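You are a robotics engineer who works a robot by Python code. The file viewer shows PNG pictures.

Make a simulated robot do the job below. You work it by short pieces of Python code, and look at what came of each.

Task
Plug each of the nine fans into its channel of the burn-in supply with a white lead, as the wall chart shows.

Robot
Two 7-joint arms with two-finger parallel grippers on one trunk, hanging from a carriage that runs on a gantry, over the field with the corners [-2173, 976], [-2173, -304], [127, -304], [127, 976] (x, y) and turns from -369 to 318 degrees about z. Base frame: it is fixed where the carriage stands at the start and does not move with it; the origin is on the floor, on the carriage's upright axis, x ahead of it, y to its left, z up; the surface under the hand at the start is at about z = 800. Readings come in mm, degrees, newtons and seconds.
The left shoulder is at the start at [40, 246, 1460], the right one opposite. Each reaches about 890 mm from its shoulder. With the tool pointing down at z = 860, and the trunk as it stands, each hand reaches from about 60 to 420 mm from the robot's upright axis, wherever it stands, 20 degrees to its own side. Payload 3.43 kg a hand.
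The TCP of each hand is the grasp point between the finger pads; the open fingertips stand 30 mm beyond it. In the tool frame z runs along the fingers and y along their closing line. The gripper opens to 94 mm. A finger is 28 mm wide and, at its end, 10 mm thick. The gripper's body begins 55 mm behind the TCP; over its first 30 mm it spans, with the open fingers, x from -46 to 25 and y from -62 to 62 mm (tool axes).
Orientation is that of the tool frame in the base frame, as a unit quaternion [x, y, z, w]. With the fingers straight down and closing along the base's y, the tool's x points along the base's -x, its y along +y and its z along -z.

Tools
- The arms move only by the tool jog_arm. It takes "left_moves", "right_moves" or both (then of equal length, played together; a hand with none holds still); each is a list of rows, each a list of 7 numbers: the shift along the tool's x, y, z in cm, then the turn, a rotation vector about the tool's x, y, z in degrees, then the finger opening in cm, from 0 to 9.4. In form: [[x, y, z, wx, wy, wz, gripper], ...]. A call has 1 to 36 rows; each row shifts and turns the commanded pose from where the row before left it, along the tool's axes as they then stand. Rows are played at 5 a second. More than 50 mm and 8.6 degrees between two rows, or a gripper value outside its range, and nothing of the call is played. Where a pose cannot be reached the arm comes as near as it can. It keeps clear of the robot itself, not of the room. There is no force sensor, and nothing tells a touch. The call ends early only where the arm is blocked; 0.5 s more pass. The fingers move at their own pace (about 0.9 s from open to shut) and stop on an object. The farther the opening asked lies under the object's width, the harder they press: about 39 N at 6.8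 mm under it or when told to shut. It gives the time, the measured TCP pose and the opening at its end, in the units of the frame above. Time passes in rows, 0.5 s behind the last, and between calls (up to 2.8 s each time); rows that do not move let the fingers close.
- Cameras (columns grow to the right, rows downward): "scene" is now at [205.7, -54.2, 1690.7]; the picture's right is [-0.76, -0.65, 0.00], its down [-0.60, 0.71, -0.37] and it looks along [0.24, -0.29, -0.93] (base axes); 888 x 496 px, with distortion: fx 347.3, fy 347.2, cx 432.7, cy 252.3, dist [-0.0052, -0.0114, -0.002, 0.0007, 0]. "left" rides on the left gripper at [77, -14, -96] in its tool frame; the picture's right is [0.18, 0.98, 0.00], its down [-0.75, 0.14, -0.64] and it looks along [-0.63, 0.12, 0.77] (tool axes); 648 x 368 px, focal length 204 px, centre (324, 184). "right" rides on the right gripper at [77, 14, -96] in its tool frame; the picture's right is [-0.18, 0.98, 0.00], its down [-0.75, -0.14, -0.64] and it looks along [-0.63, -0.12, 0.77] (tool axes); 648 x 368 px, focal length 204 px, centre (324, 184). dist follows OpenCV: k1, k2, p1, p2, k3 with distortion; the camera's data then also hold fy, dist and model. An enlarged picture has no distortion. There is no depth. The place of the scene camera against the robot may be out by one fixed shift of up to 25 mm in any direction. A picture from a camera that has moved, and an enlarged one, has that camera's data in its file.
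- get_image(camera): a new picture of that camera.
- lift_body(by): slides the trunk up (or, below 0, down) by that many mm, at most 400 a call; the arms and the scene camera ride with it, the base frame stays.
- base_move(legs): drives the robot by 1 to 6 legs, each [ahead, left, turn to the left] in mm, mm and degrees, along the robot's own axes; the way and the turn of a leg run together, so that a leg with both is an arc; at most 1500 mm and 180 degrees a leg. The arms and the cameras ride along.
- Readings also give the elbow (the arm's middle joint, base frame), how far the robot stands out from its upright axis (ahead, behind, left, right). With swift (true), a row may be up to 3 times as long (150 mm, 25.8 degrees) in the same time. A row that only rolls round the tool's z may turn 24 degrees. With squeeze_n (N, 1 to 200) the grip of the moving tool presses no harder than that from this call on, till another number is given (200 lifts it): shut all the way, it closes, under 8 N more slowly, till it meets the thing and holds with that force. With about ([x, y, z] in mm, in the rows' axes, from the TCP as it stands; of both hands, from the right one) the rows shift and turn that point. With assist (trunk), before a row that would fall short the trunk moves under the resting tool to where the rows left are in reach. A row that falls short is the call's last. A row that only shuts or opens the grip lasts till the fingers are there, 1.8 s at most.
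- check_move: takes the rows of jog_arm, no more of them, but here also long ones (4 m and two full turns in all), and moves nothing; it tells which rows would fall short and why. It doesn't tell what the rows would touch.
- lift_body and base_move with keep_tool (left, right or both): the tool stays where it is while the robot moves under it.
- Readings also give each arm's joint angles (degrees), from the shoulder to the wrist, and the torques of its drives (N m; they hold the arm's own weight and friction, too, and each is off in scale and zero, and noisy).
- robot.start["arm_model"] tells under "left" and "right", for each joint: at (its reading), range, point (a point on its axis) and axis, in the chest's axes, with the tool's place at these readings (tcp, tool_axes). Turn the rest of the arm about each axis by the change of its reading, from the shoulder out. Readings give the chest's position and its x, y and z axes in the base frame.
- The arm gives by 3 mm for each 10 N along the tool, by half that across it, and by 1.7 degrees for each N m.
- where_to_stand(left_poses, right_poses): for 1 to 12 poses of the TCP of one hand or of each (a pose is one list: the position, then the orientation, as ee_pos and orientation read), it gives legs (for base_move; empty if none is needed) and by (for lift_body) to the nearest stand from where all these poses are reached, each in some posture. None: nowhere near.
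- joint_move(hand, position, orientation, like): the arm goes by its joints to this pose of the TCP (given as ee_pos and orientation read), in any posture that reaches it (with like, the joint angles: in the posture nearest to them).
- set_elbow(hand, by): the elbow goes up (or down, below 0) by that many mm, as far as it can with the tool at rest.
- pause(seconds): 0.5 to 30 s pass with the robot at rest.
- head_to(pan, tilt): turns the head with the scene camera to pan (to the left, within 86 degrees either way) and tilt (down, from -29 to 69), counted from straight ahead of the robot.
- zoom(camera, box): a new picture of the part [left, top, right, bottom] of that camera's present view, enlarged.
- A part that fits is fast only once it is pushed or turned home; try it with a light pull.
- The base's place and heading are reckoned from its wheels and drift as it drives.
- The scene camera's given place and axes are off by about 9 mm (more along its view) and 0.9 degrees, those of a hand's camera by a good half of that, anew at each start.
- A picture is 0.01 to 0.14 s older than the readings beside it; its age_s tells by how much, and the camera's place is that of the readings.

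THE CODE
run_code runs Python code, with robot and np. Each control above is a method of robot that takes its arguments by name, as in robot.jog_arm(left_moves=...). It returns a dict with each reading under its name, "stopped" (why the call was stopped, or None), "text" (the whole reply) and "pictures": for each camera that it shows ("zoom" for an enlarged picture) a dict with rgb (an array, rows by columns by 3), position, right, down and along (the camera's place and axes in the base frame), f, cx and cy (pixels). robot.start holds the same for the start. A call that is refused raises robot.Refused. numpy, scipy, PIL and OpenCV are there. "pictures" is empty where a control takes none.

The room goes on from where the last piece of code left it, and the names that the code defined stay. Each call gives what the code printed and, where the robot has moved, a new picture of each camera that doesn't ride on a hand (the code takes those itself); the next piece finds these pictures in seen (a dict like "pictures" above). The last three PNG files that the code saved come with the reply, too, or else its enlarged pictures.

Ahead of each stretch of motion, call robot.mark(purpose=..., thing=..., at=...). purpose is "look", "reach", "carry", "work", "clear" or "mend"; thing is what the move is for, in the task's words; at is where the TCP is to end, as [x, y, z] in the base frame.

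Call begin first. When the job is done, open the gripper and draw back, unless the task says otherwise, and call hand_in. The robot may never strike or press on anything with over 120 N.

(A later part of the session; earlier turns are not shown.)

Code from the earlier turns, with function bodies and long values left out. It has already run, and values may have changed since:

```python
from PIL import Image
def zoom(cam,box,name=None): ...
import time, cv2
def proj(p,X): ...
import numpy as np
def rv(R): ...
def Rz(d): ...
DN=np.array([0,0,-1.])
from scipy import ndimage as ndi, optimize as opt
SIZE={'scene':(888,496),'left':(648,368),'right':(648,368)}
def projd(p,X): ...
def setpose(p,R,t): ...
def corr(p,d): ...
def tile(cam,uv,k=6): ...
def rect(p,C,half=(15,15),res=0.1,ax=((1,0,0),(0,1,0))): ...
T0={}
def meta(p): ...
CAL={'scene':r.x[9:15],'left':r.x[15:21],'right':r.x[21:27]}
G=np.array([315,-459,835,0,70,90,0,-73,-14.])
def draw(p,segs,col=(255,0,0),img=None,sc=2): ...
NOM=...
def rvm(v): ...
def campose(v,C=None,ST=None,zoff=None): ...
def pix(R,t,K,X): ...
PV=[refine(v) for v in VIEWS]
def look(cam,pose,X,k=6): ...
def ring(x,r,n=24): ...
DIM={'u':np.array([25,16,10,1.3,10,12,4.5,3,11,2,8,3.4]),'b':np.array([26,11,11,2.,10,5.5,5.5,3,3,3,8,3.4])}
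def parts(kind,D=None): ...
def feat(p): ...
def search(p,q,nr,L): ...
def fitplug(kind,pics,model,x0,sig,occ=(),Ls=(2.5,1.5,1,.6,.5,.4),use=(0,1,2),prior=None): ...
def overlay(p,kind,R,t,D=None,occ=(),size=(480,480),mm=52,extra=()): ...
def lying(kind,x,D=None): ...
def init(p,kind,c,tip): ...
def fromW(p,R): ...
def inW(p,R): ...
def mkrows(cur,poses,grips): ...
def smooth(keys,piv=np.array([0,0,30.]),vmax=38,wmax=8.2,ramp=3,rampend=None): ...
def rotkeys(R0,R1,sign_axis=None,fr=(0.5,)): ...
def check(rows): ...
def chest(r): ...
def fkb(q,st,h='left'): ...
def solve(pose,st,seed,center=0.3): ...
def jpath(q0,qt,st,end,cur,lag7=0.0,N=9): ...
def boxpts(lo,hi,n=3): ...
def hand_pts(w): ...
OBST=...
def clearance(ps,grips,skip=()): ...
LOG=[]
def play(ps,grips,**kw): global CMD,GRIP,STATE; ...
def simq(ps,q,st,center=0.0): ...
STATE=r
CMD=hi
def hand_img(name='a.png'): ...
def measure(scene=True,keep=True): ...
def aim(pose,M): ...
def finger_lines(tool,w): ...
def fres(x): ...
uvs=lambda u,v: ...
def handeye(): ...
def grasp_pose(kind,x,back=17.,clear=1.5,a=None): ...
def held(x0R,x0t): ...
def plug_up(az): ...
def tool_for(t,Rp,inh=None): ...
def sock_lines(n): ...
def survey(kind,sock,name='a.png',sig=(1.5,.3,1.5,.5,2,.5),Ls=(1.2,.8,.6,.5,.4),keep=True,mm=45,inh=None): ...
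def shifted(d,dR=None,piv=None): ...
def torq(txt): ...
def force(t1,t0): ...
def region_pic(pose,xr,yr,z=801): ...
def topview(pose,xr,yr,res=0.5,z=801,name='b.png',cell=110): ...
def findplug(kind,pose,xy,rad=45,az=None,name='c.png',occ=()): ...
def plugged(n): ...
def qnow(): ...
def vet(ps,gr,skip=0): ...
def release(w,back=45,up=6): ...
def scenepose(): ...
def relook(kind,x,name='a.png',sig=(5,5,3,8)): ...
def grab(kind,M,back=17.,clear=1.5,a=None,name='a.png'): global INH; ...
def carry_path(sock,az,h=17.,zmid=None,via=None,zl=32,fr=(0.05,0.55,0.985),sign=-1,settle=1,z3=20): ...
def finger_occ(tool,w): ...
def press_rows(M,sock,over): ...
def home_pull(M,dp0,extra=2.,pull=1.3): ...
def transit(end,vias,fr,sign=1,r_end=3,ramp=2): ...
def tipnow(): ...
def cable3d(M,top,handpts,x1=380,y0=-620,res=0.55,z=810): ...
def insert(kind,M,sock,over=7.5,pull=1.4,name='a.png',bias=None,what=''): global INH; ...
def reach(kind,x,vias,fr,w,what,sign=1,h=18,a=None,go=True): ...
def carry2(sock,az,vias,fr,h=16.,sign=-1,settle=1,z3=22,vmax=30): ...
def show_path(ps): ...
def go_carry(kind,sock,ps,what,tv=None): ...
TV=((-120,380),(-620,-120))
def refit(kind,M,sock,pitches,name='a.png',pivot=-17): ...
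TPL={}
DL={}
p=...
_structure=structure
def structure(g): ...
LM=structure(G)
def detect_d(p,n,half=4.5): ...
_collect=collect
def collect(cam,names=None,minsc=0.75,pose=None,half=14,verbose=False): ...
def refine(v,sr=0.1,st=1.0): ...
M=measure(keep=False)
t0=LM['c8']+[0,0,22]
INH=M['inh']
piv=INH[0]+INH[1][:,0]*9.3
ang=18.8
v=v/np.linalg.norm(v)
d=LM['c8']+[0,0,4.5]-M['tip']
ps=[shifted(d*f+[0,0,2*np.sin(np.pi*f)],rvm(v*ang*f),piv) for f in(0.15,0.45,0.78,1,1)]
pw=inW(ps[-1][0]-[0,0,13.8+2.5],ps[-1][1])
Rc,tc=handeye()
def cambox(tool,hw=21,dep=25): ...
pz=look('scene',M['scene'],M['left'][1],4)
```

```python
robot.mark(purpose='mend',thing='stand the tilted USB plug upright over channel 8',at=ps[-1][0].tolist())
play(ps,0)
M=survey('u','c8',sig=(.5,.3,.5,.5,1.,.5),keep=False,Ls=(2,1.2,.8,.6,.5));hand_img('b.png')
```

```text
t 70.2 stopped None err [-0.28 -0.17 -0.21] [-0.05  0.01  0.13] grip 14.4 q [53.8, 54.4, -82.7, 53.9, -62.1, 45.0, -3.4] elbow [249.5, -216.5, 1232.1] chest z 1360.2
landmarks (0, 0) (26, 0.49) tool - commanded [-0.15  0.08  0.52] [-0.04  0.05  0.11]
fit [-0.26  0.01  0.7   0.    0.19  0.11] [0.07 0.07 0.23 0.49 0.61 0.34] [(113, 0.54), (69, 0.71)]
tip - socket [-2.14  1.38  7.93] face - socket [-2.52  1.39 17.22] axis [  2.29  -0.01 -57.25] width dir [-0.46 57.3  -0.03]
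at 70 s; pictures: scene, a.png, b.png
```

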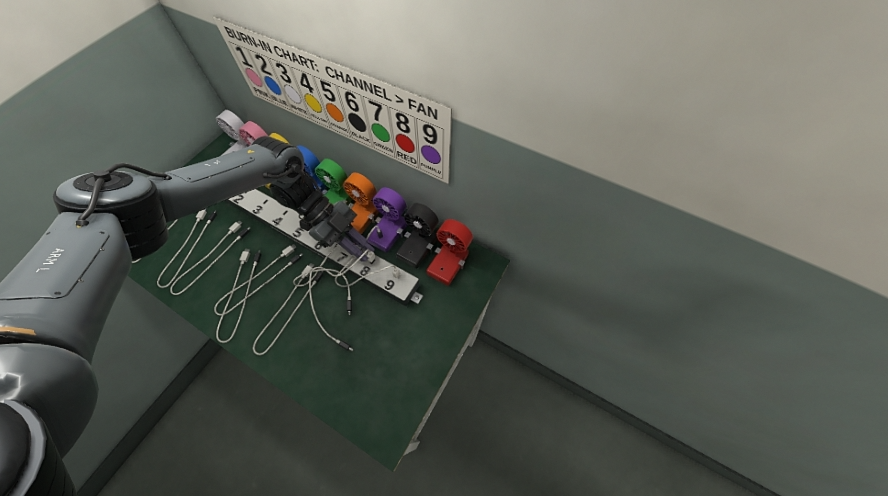

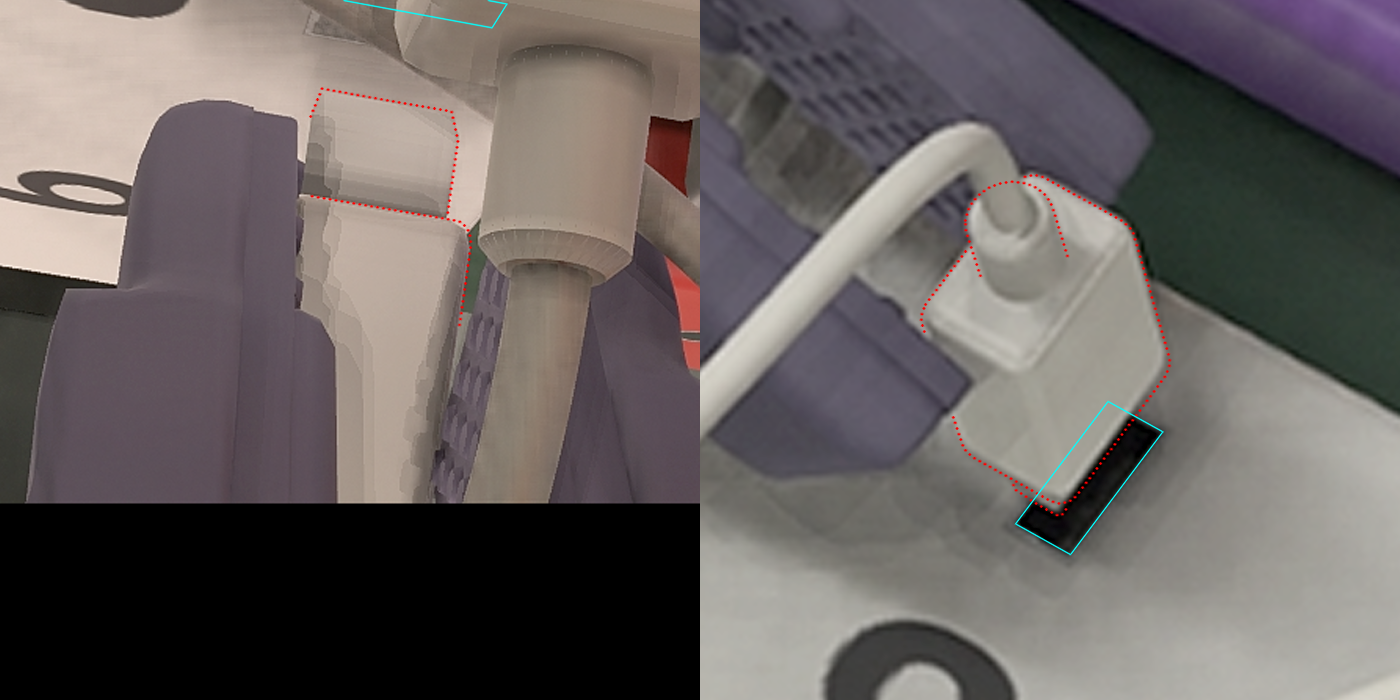

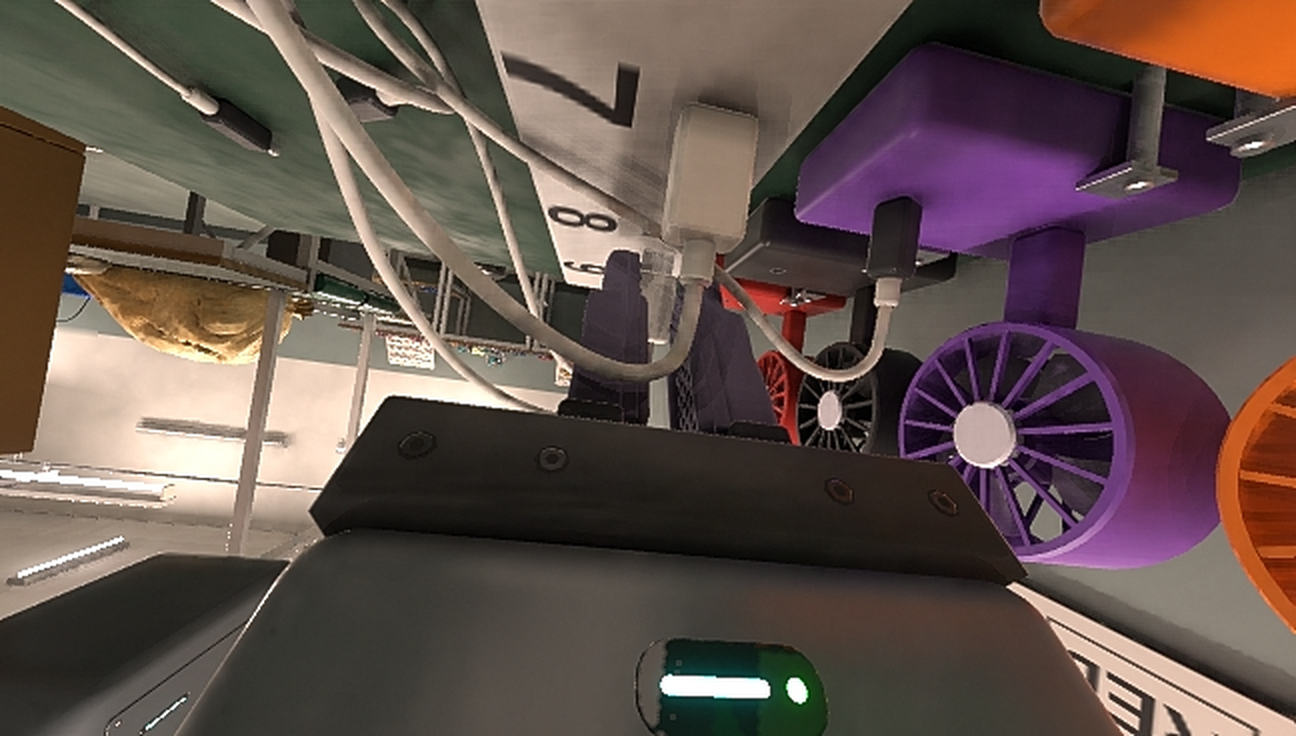

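```python
def detect_d(p,n,half=4.5,thr=0.955):
    el=abs((LM[n]-p['position'])[2])/np.linalg.norm(LM[n]-p['position']);half=float(np.round(np.clip(3.6/el,4.5,16),1))
    im,a,b=rect(p,LM[n],(4.5+half,4.5+half),0.1)
    if (im.sum(2)==0).mean()>0.45: return None
    g=cv2.GaussianBlur(im.astype(np.float32).mean(2),(0,0),2.5);m=cv2.matchTemplate(g,cv2.GaussianBlur(TPL[n],(0,0),1),cv2.TM_CCOEFF_NORMED);j,i=np.unravel_index(m.argmax(),m.shape)
    if not(0<i<m.shape[1]-1 and 0<j<m.shape[0]-1) or m.max()<thr or (im[j:j+91,i:i+91].sum(2)==0).any(): return None
    sub=lambda l,c,r:(l-r)/(2*(l-2*c+r));X=LM[n]+[a[i+45]+0.1*sub(*m[j,i-1:i+2]),b[j+45]+0.1*sub(*m[j-1:j+2,i]),0]
    return proj(p,X),X-LM[n],m.max()
o=collect('left',pose=M['left'],half=18,verbose=True)
M=survey('u','c8',sig=(.5,.3,.5,.5,1.,.5),keep=False,Ls=(2,1.2,.8,.6,.5))
```

```text
left c8 0.57 [ 5.89 13.3 ] [ -3.72 -13.57   0.  ] False
left f8 0.78 [6.79 0.09] [-9.5  -2.19  0.  ] True
left f9 0.71 [5.98 0.25] [-13.14  -2.85   0.  ] False
left d7_0 [-4.59  1.17  0.  ] 0.981
left d7_1 [-5.22  1.07  0.  ] 0.965
left d7_2 [-5.08  1.28  0.  ] 0.993
left d8_0 [-7.54  1.53  0.  ] 0.992
left d8_1 [-7.88  1.52  0.  ] 0.99
left d8_2 [-7.79  1.17  0.  ] 0.992
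left d8_3 [-7.85  1.92  0.  ] 0.996
left d9_0 [-10.59   1.52   0.  ] 0.982
left d9_1 [-10.25   1.14   0.  ] 0.978
landmarks (9, 0.33) (25, 0.49) tool - commanded [ 1.4  -0.95 -1.74] [-0.05  0.07  0.07]
fit [-0.18 -0.01  0.48  0.01 -0.14 -0.01] [0.07 0.07 0.19 0.49 0.56 0.33] [(114, 0.55), (70, 0.81)]
tip - socket [-0.77  0.32  5.6 ] face - socket [-1.19  0.34 14.89] axis [  2.6   -0.13 -57.24] width dir [-0.42 57.3  -0.15]
at 70 s; pictures: a.png
```

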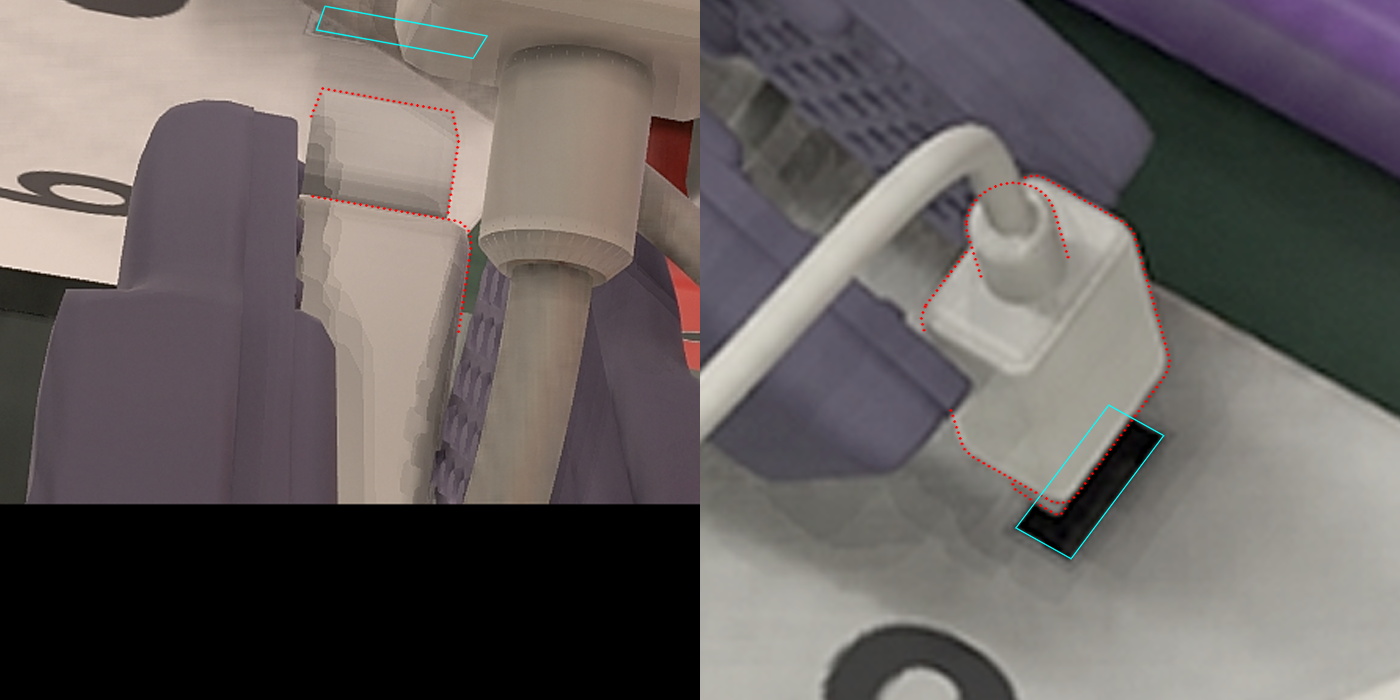

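```python
INH=M['inh'];dp0=M['dp'].copy();T_free=torq(LOG[-1][1]);d=-(M['tip']-LM['c8']);d[2]=0
ps=[shifted(d*f+[-cx,0,-z]) for f,cx,z in((.85,0,2.8),(1,0,5),(1,0,8),(1,0.1,11.5),(1,.35,15),(1,.55,17.5),(1,.55,17.5))]
robot.mark(purpose='work',thing='start the USB plug in channel 8',at=ps[-1][0].tolist())
play(ps,0);print('force',force(torq(LOG[-1][1]),T_free))
M=survey('u','c8',sig=(1,.3,1,.5,3.,.5),keep=False,Ls=(2,1.2,.8,.6,.5));print('give',M['dp']-dp0);hand_img('b.png')
```

```text
t 71.7 stopped None err [ 0.5  -0.05  5.49] [0.31 0.53 0.1 ] grip 14.4 q [53.8, 51.8, -84.8, 49.5, -61.5, 47.4, -4.9] elbow [239.5, -225.3, 1227.3] chest z 1360.3
force [ -0.58  -5.04 -19.26]
landmarks (4, 0.4) (25, 0.51) tool - commanded [ 1.81 -1.01  2.54] [0.25 0.57 0.21]
fit [-0.04 -0.05  0.63 -0.02 -0.84 -0.04] [0.1  0.17 0.23 0.49 0.73 0.42] [(58, 0.24), (63, 0.87)]
tip - socket [ 0.29  0.02 -7.29] face - socket [-0.19 -0.01  2.  ] axis [  2.95   0.14 -57.22] width dir [-0.58 57.3   0.12]
give [ 0.41 -0.05  4.28]
at 72 s; pictures: scene, a.png, b.png
```

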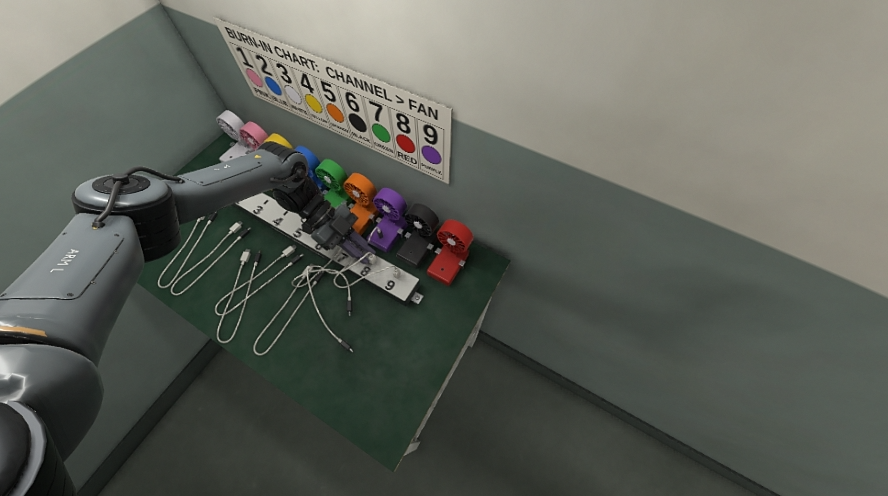

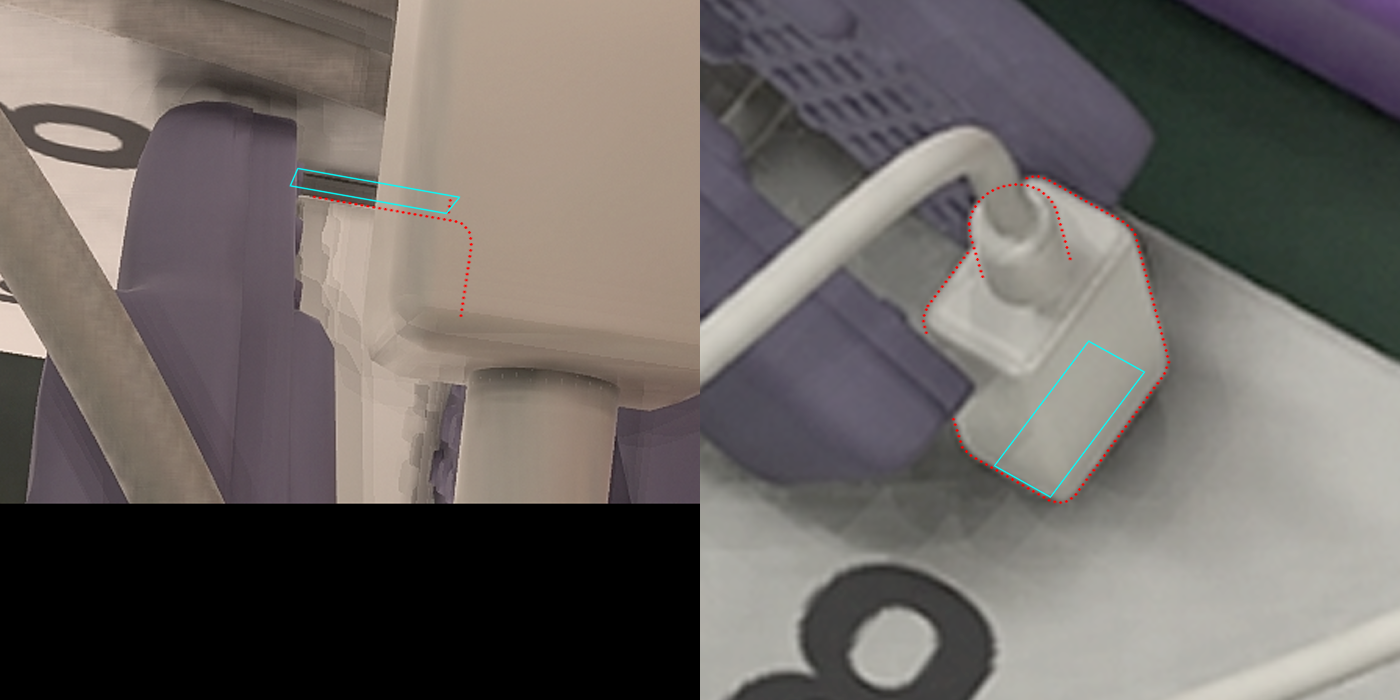

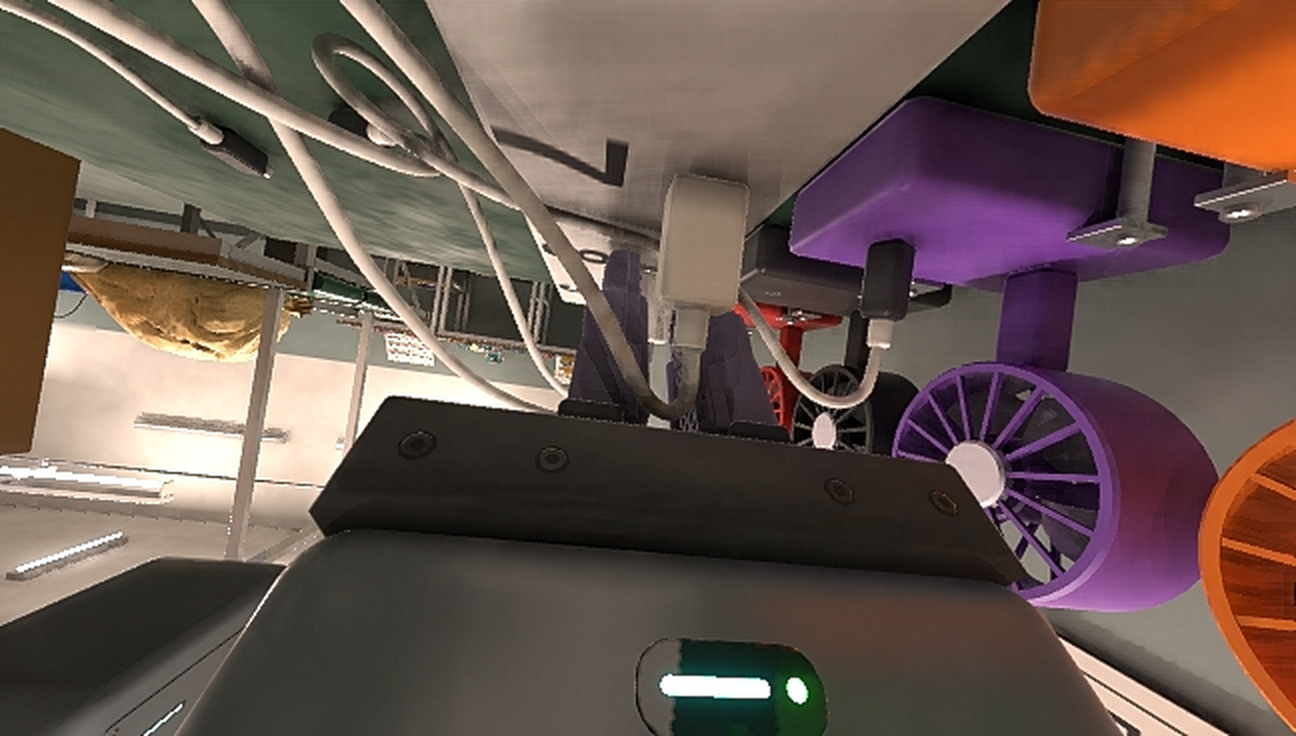

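```python
INH0=(np.array([-1.9,0.,41.9]),np.array([[0.5,0,np.sqrt(.75)],[0,-1,0],[np.sqrt(.75),0,-0.5]]))
Mx=dict(dp=np.array([1.8,-1.1,-2.0]),dR=np.eye(3))
tg=aim(tool_for(LM['c8']+[0,0,2.0],plug_up(180),INH0),Mx);up=shifted([-0.1,0,4.4])
mid=smooth([up,tg],vmax=10,wmax=6,ramp=2,rampend=2);ps=[up,up]+mid+[tg];gr=[0,25]+[25]*(len(mid)+1)
print(clearance(mid,[25]*len(mid),skip=()));
robot.mark(purpose='mend',thing='grip the started USB plug anew',at=tg[0].tolist())
play(ps,gr)
M=measure(keep=False);p,R=M['tool'];INH=(R.T@(LM['c8']+[0,0,2]-p),R.T@plug_up(180));print(INH[0])
M=survey('u','c8',sig=(1,.5,1,1,3.,1),keep=False,Ls=(2,1.2,.8,.6,.5));print(M['inh'][0]);hand_img('b.png')
```

```text
{'finger': (2.9, 'supply', 0), 'body': (22.5, 'rel_c7', 0), 'cam': (15.4, 'supply', 0)}
t 73.7 stopped None err [-0.86 -0.67  0.62] [ 0.11 -0.09 -0.03] grip 24.6 q [53.2, 58.7, -78.6, 71.1, -59.9, 19.2, 9.0] elbow [268.0, -200.8, 1244.0] chest z 1359.1
landmarks (6, 0.34) (27, 0.5) tool - commanded [ 0.97 -1.37 -1.4 ] [ 0.11 -0.02  0.1 ]
[-0.89 -0.24 42.  ]
landmarks (5, 0.25) (27, 0.51) tool - commanded [ 0.92 -1.34 -1.45] [ 0.11 -0.02  0.07]
fit [-0.2  -0.04 -0.24 -0.04 -3.38  0.31] [0.13 0.17 0.2  0.9  0.74 0.54] [(105, 0.46), (64, 0.81)]
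tip - socket [ 0.26  0.05 -7.14] face - socket [-0.28  0.    2.14] axis [  3.38   0.31 -57.2 ] width dir [-0.02 57.3   0.31]
[-1.2  -0.2  41.95]
at 74 s; pictures: scene, a.png, b.png
```

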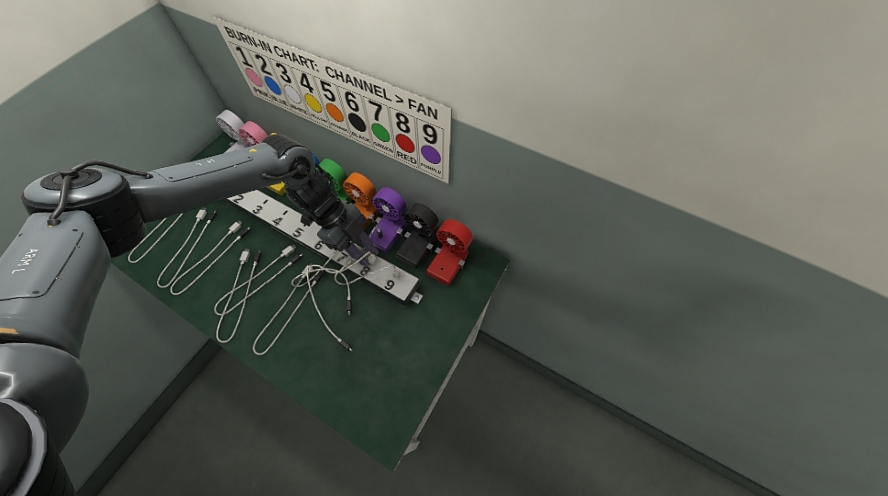

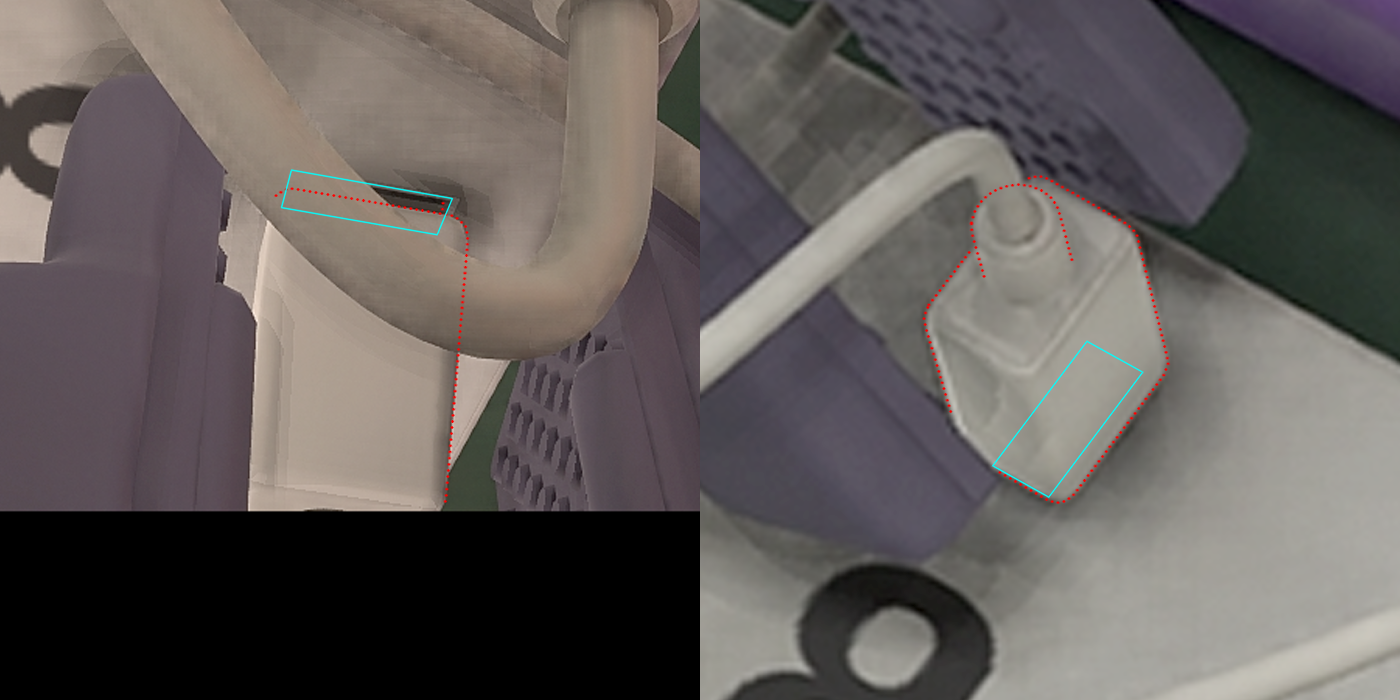

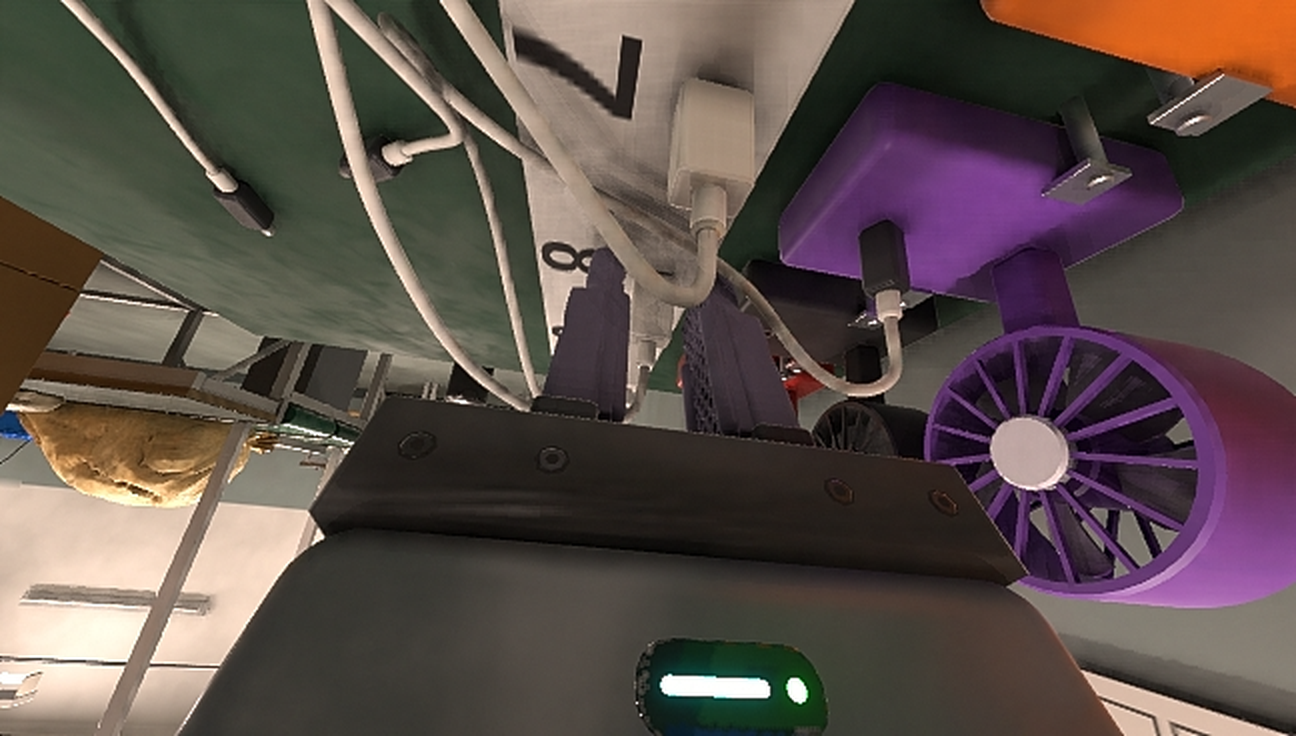

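```python
INH=M['inh'];dp0=M['dp'].copy();T_free=torq(LOG[-1][1]);piv=INH[0]+INH[1][:,0]*4;v=np.array([0,1.,0]);h=2.14
S_=lambda z,cx,f:shifted([-cx,0,-z],rvm(v*3.2*f),piv)
ps=[CMD,S_(2,0.15,.5),S_(5,.4,1),S_(h+7.5,.8,1),S_(h+7.5,.8,1),S_(h+3,.3,1),S_(h-1.3,0,1),S_(h-1.3,0,1)]
robot.mark(purpose='work',thing='press the USB plug home in channel 8 and pull lightly',at=S_(h,0,1)[0].tolist())
play(ps,0);print('force',force(torq(LOG[-1][1]),T_free))
M=survey('u','c8',sig=(1,.3,1,.5,2.,.5),keep=False);print('give',M['dp']-dp0);topview(M['scene'],*TV,0.55,name='c.png',z=810)
```

```text
t 76.4 stopped None err [-0.54  0.93 -2.36] [ 0.02 -0.32  0.47] grip 14.8 q [52.3, 58.4, -78.2, 68.6, -59.4, 22.8, 7.2] elbow [264.0, -199.0, 1241.9] chest z 1359.0
force [-0.27  2.66  7.99]
landmarks (7, 0.33) (28, 0.45) tool - commanded [ 1.05 -1.   -2.45] [ 0.03 -0.26  0.44]
fit [ 0.05 -0.12 -0.1   0.01 -0.24 -0.07] [0.1  0.1  0.23 0.47 0.8  0.37] [(56, 0.8), (54, 0.76)]
tip - socket [ 0.22  0.04 -9.15] face - socket [0.11 0.02 0.15] axis [  0.66   0.17 -57.3 ] width dir [-0.37 57.3   0.16]
give [ 0.13  0.34 -1.  ]
at 76 s; pictures: scene, a.png, c.png
```

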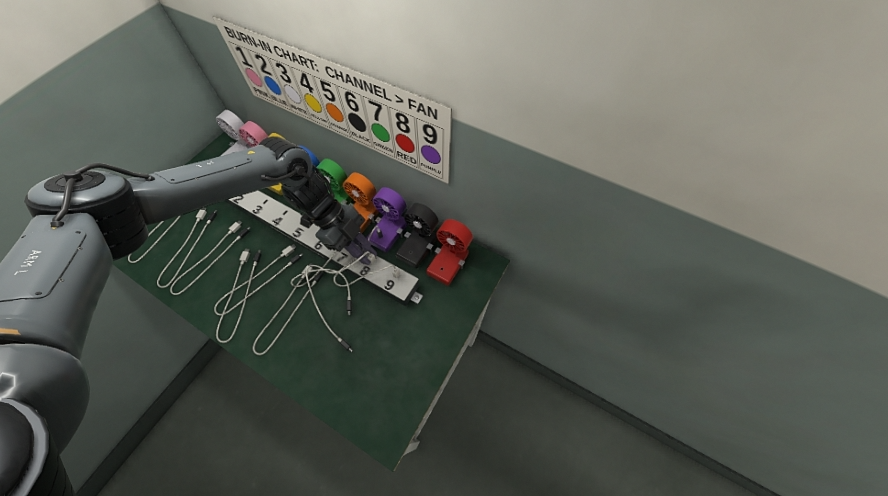

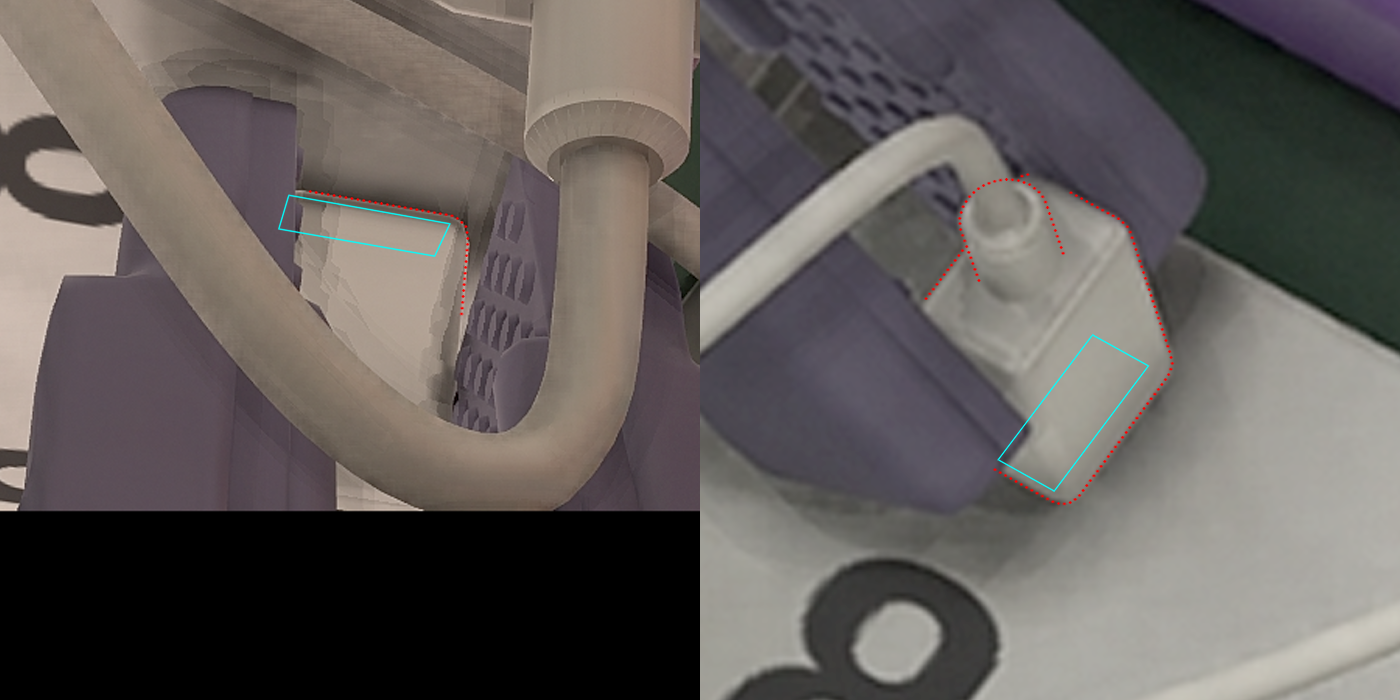

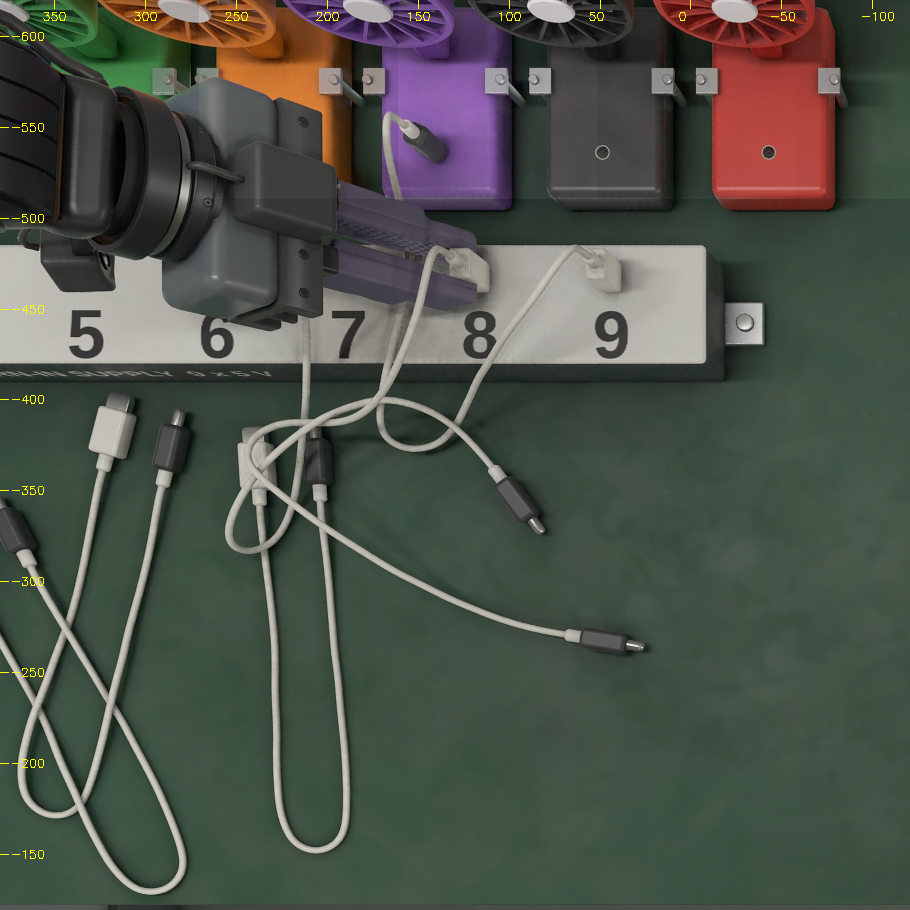

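```python
def tilted(x): return Rz(x[3])@rvm([0,x[4],0])@rvm([x[5],0,0]),np.array(x[:3]),None
def fit6(kind,M,x0,name='a.png',sig=(5,5,5,8,10,15),occ=None,Ls=(4,3,2,1.2,.8,.6),k=5):
    c=x0[:3]-tilted(x0)[0][:,0]*12;pl=[look('scene',M['scene'],c)]
    full=setpose(robot.get_image(camera='left')['pictures']['left'],*M['left']);uv=projd(full,c)
    if uv is not None and 5<uv[0]<643 and 5<uv[1]<363: pl.append(look('left',M['left'],c,k))
    occ=finger_occ(M['tool'],STATE['left_grip_width']+.8)
    x,sd,info=fitplug(kind,pl,tilted,x0,sig,occ=occ,Ls=Ls);print('fit6',x,sd,info)
    if name: Image.fromarray(np.hstack([overlay(p,kind,*tilted(x),occ=occ,size=(500,500),mm=65) for p in pl])).save(name)
    return x
release(27,back=60);plugged('c8');OBST.pop('rel_c7');plugged('c7');M=measure(keep=False)
xb8=findplug('b',M['scene'],(45,-267),rad=25,name=None);fit6('b',M,np.r_[xb8,0,0],'a.png')
xb7=findplug('b',M['scene'],(93,-342),rad=20,name=None);fit6('b',M,np.r_[xb7,20,0]+[0,0,4,0,0,0],'b.png')
topview(M['scene'],*TV,0.55,name='c.png',z=810)
for sg in(1,-1):
    reach('b',xb8,[[120,-350,945],lambda B:B+[6,-5,32]],(0.45,0.96),24,'',sign=sg,go=False)
```

```text
t 78.9 stopped None err [-0.3  -2.07  0.64] [ 0.33  0.04 -0.1 ] grip 26.7 q [57.3, 63.3, -77.0, 70.8, -66.8, 25.2, 5.4] elbow [282.7, -191.4, 1269.2] chest z 1359.1
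landmarks (7, 0.21) (35, 0.5) tool - commanded [ 0.58 -2.49 -1.17] [0.19 0.02 0.02]
found b [  38.08 -266.23  800.8   170.16] 4.93 [(98, 0.94)]
fit6 [  37.74 -266.23  800.97  169.67    0.27    1.38] [0.15 0.1  0.14 0.29 0.4  1.86] [(97, 0.9), (152, 0.78)]
found b [  91.81 -336.95  800.8   126.18] 4.96 [(92, 0.79)]
fit6 [  92.39 -337.43  799.99  121.29   19.65   -5.83] [0.17 0.16 0.21 0.45 0.65 2.68] [(97, 0.61), (149, 0.22)]
24 rows; every row is in reach {'finger': (19.5, 'table', 23), 'body': (33.9, 'table', 23), 'cam': (102.7, 'head5', 0)}
23 rows; every row is in reach {'finger': (19.5, 'table', 22), 'body': (33.9, 'table', 22), 'cam': (109.5, 'supply', 0)}
at 79 s; pictures: scene, a.png, b.png, c.png
```

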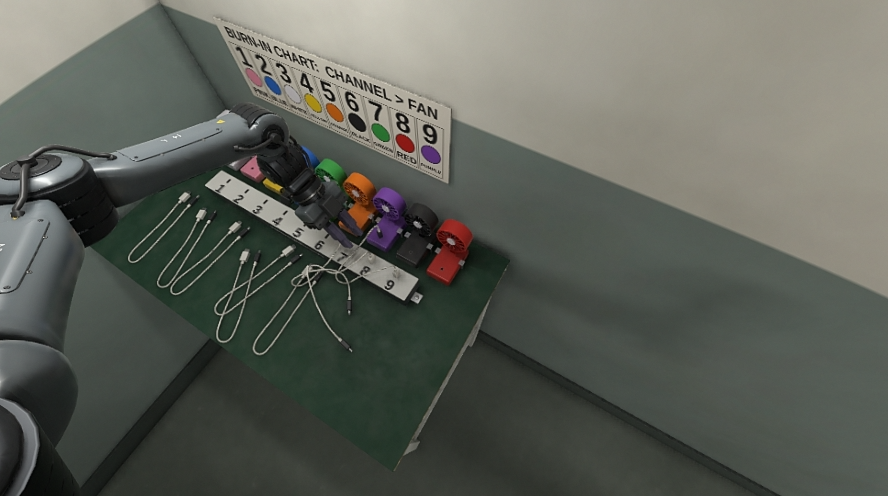

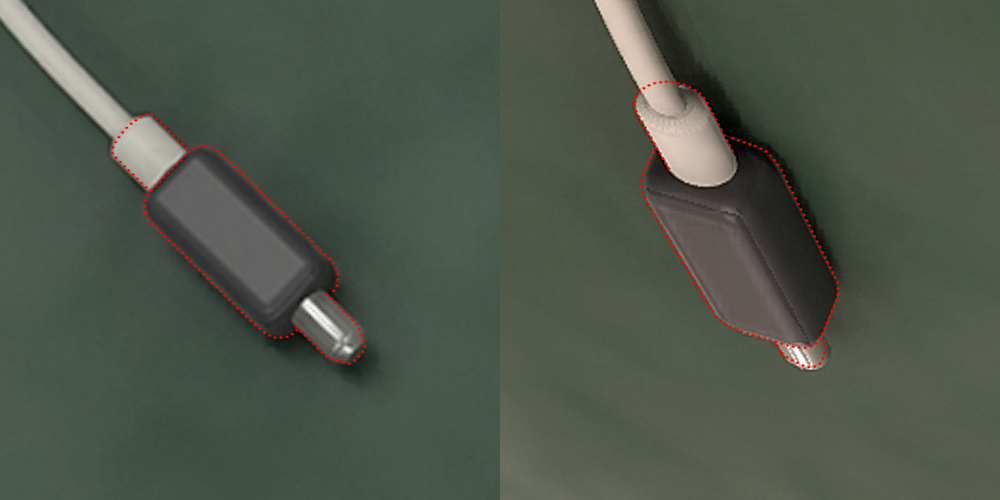

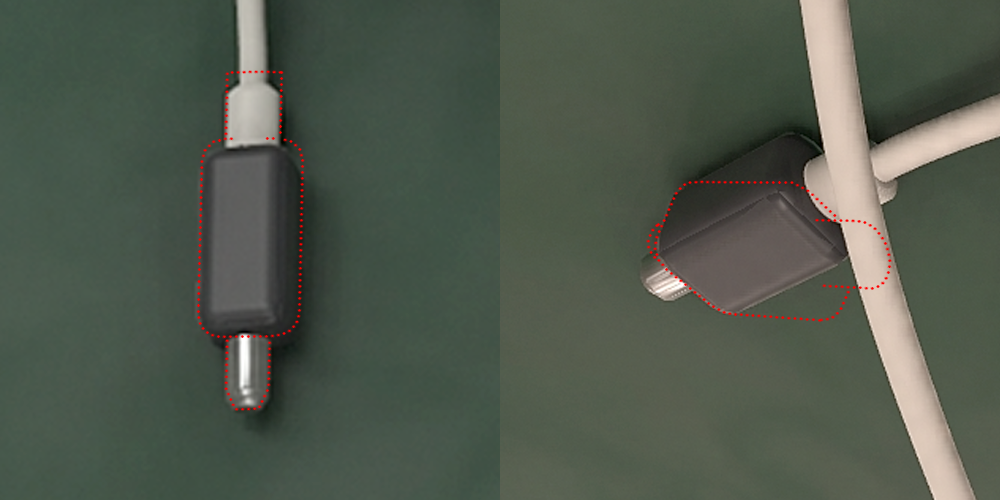

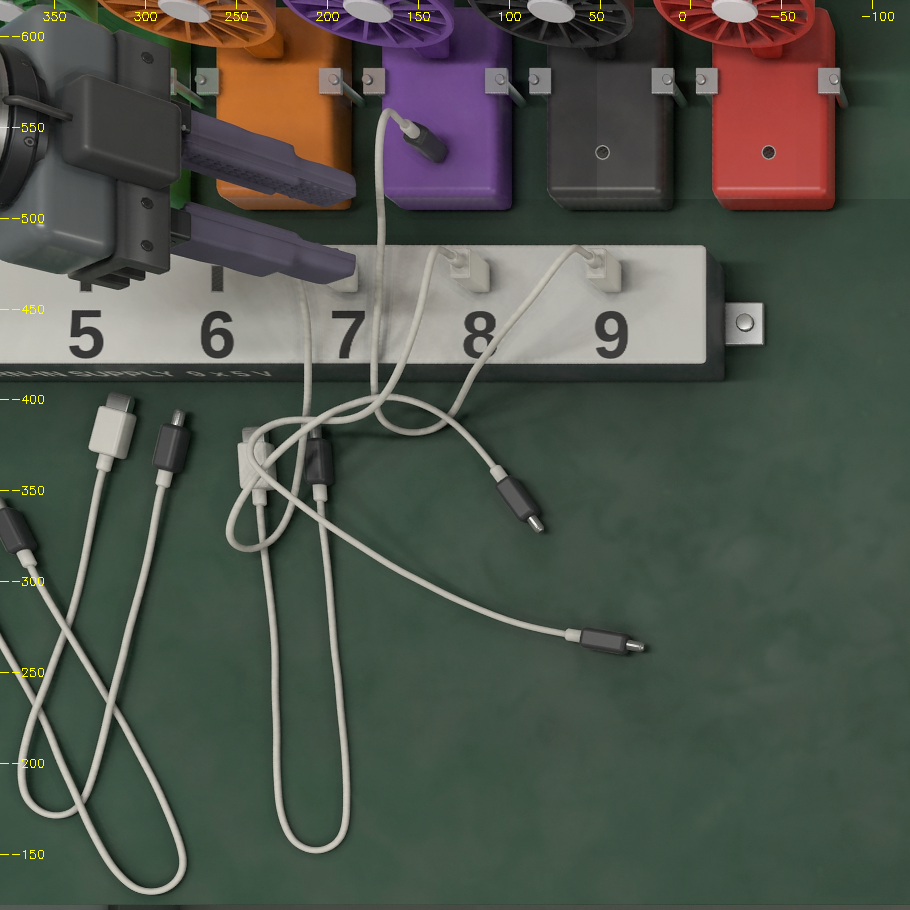

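```python
_parts=parts
def parts(kind,D=None):
    P_=_parts(kind,D);L,Wd,H,r,tl,tw,th,cl,ew,eh,rl,rr=DIM[kind] if D is None else D
    P_[2]=np.vstack([ring(-L,rr),ring(-L-rl+0.9,rr),ring(-L-rl-0.4,rr-1.2)]);return P_
for xx in(xb8,xb7):
    c=xx[:3]-Rz(xx[3])[:,0]*12;pl=[look('scene',M['scene'],c),look('left',M['left'],c,5)];D0=DIM['b'].copy();D0[1:4]=11.6,11.6,1.9
    x,sd,info=fitplug('b',pl,lambda x:lying('b',x,x[4:]),np.r_[xx,D0],[5,5,2,5]+[.7]*12,Ls=(2,1.2,.8,.6,.5));print(x,info)
    if xx is xb8: Image.fromarray(np.hstack([overlay(p,'b',*lying('b',x,x[4:]),size=(600,600),mm=55) for p in pl])).save('a.png')
p=look('scene',M['scene'],[180,-380,840]);Image.fromarray(p['rgb']).resize((1776,996),Image.LANCZOS).save('b.png');hand_img('c.png')
```

```text
[  37.92 -266.3   800.92  170.02   25.28   11.75   12.      2.54    9.64    5.56    5.4     2.53    3.36    3.      9.01    3.5 ] [(99, 0.93), (153, 0.84)]
[  91.71 -337.08  801.1   126.35   25.22   11.35   11.67    2.28    9.52    5.55    5.4     2.29    3.12    3.      9.16    3.48] [(92, 0.72), (168, 0.73)]
at 79 s; pictures: a.png, b.png, c.png
```

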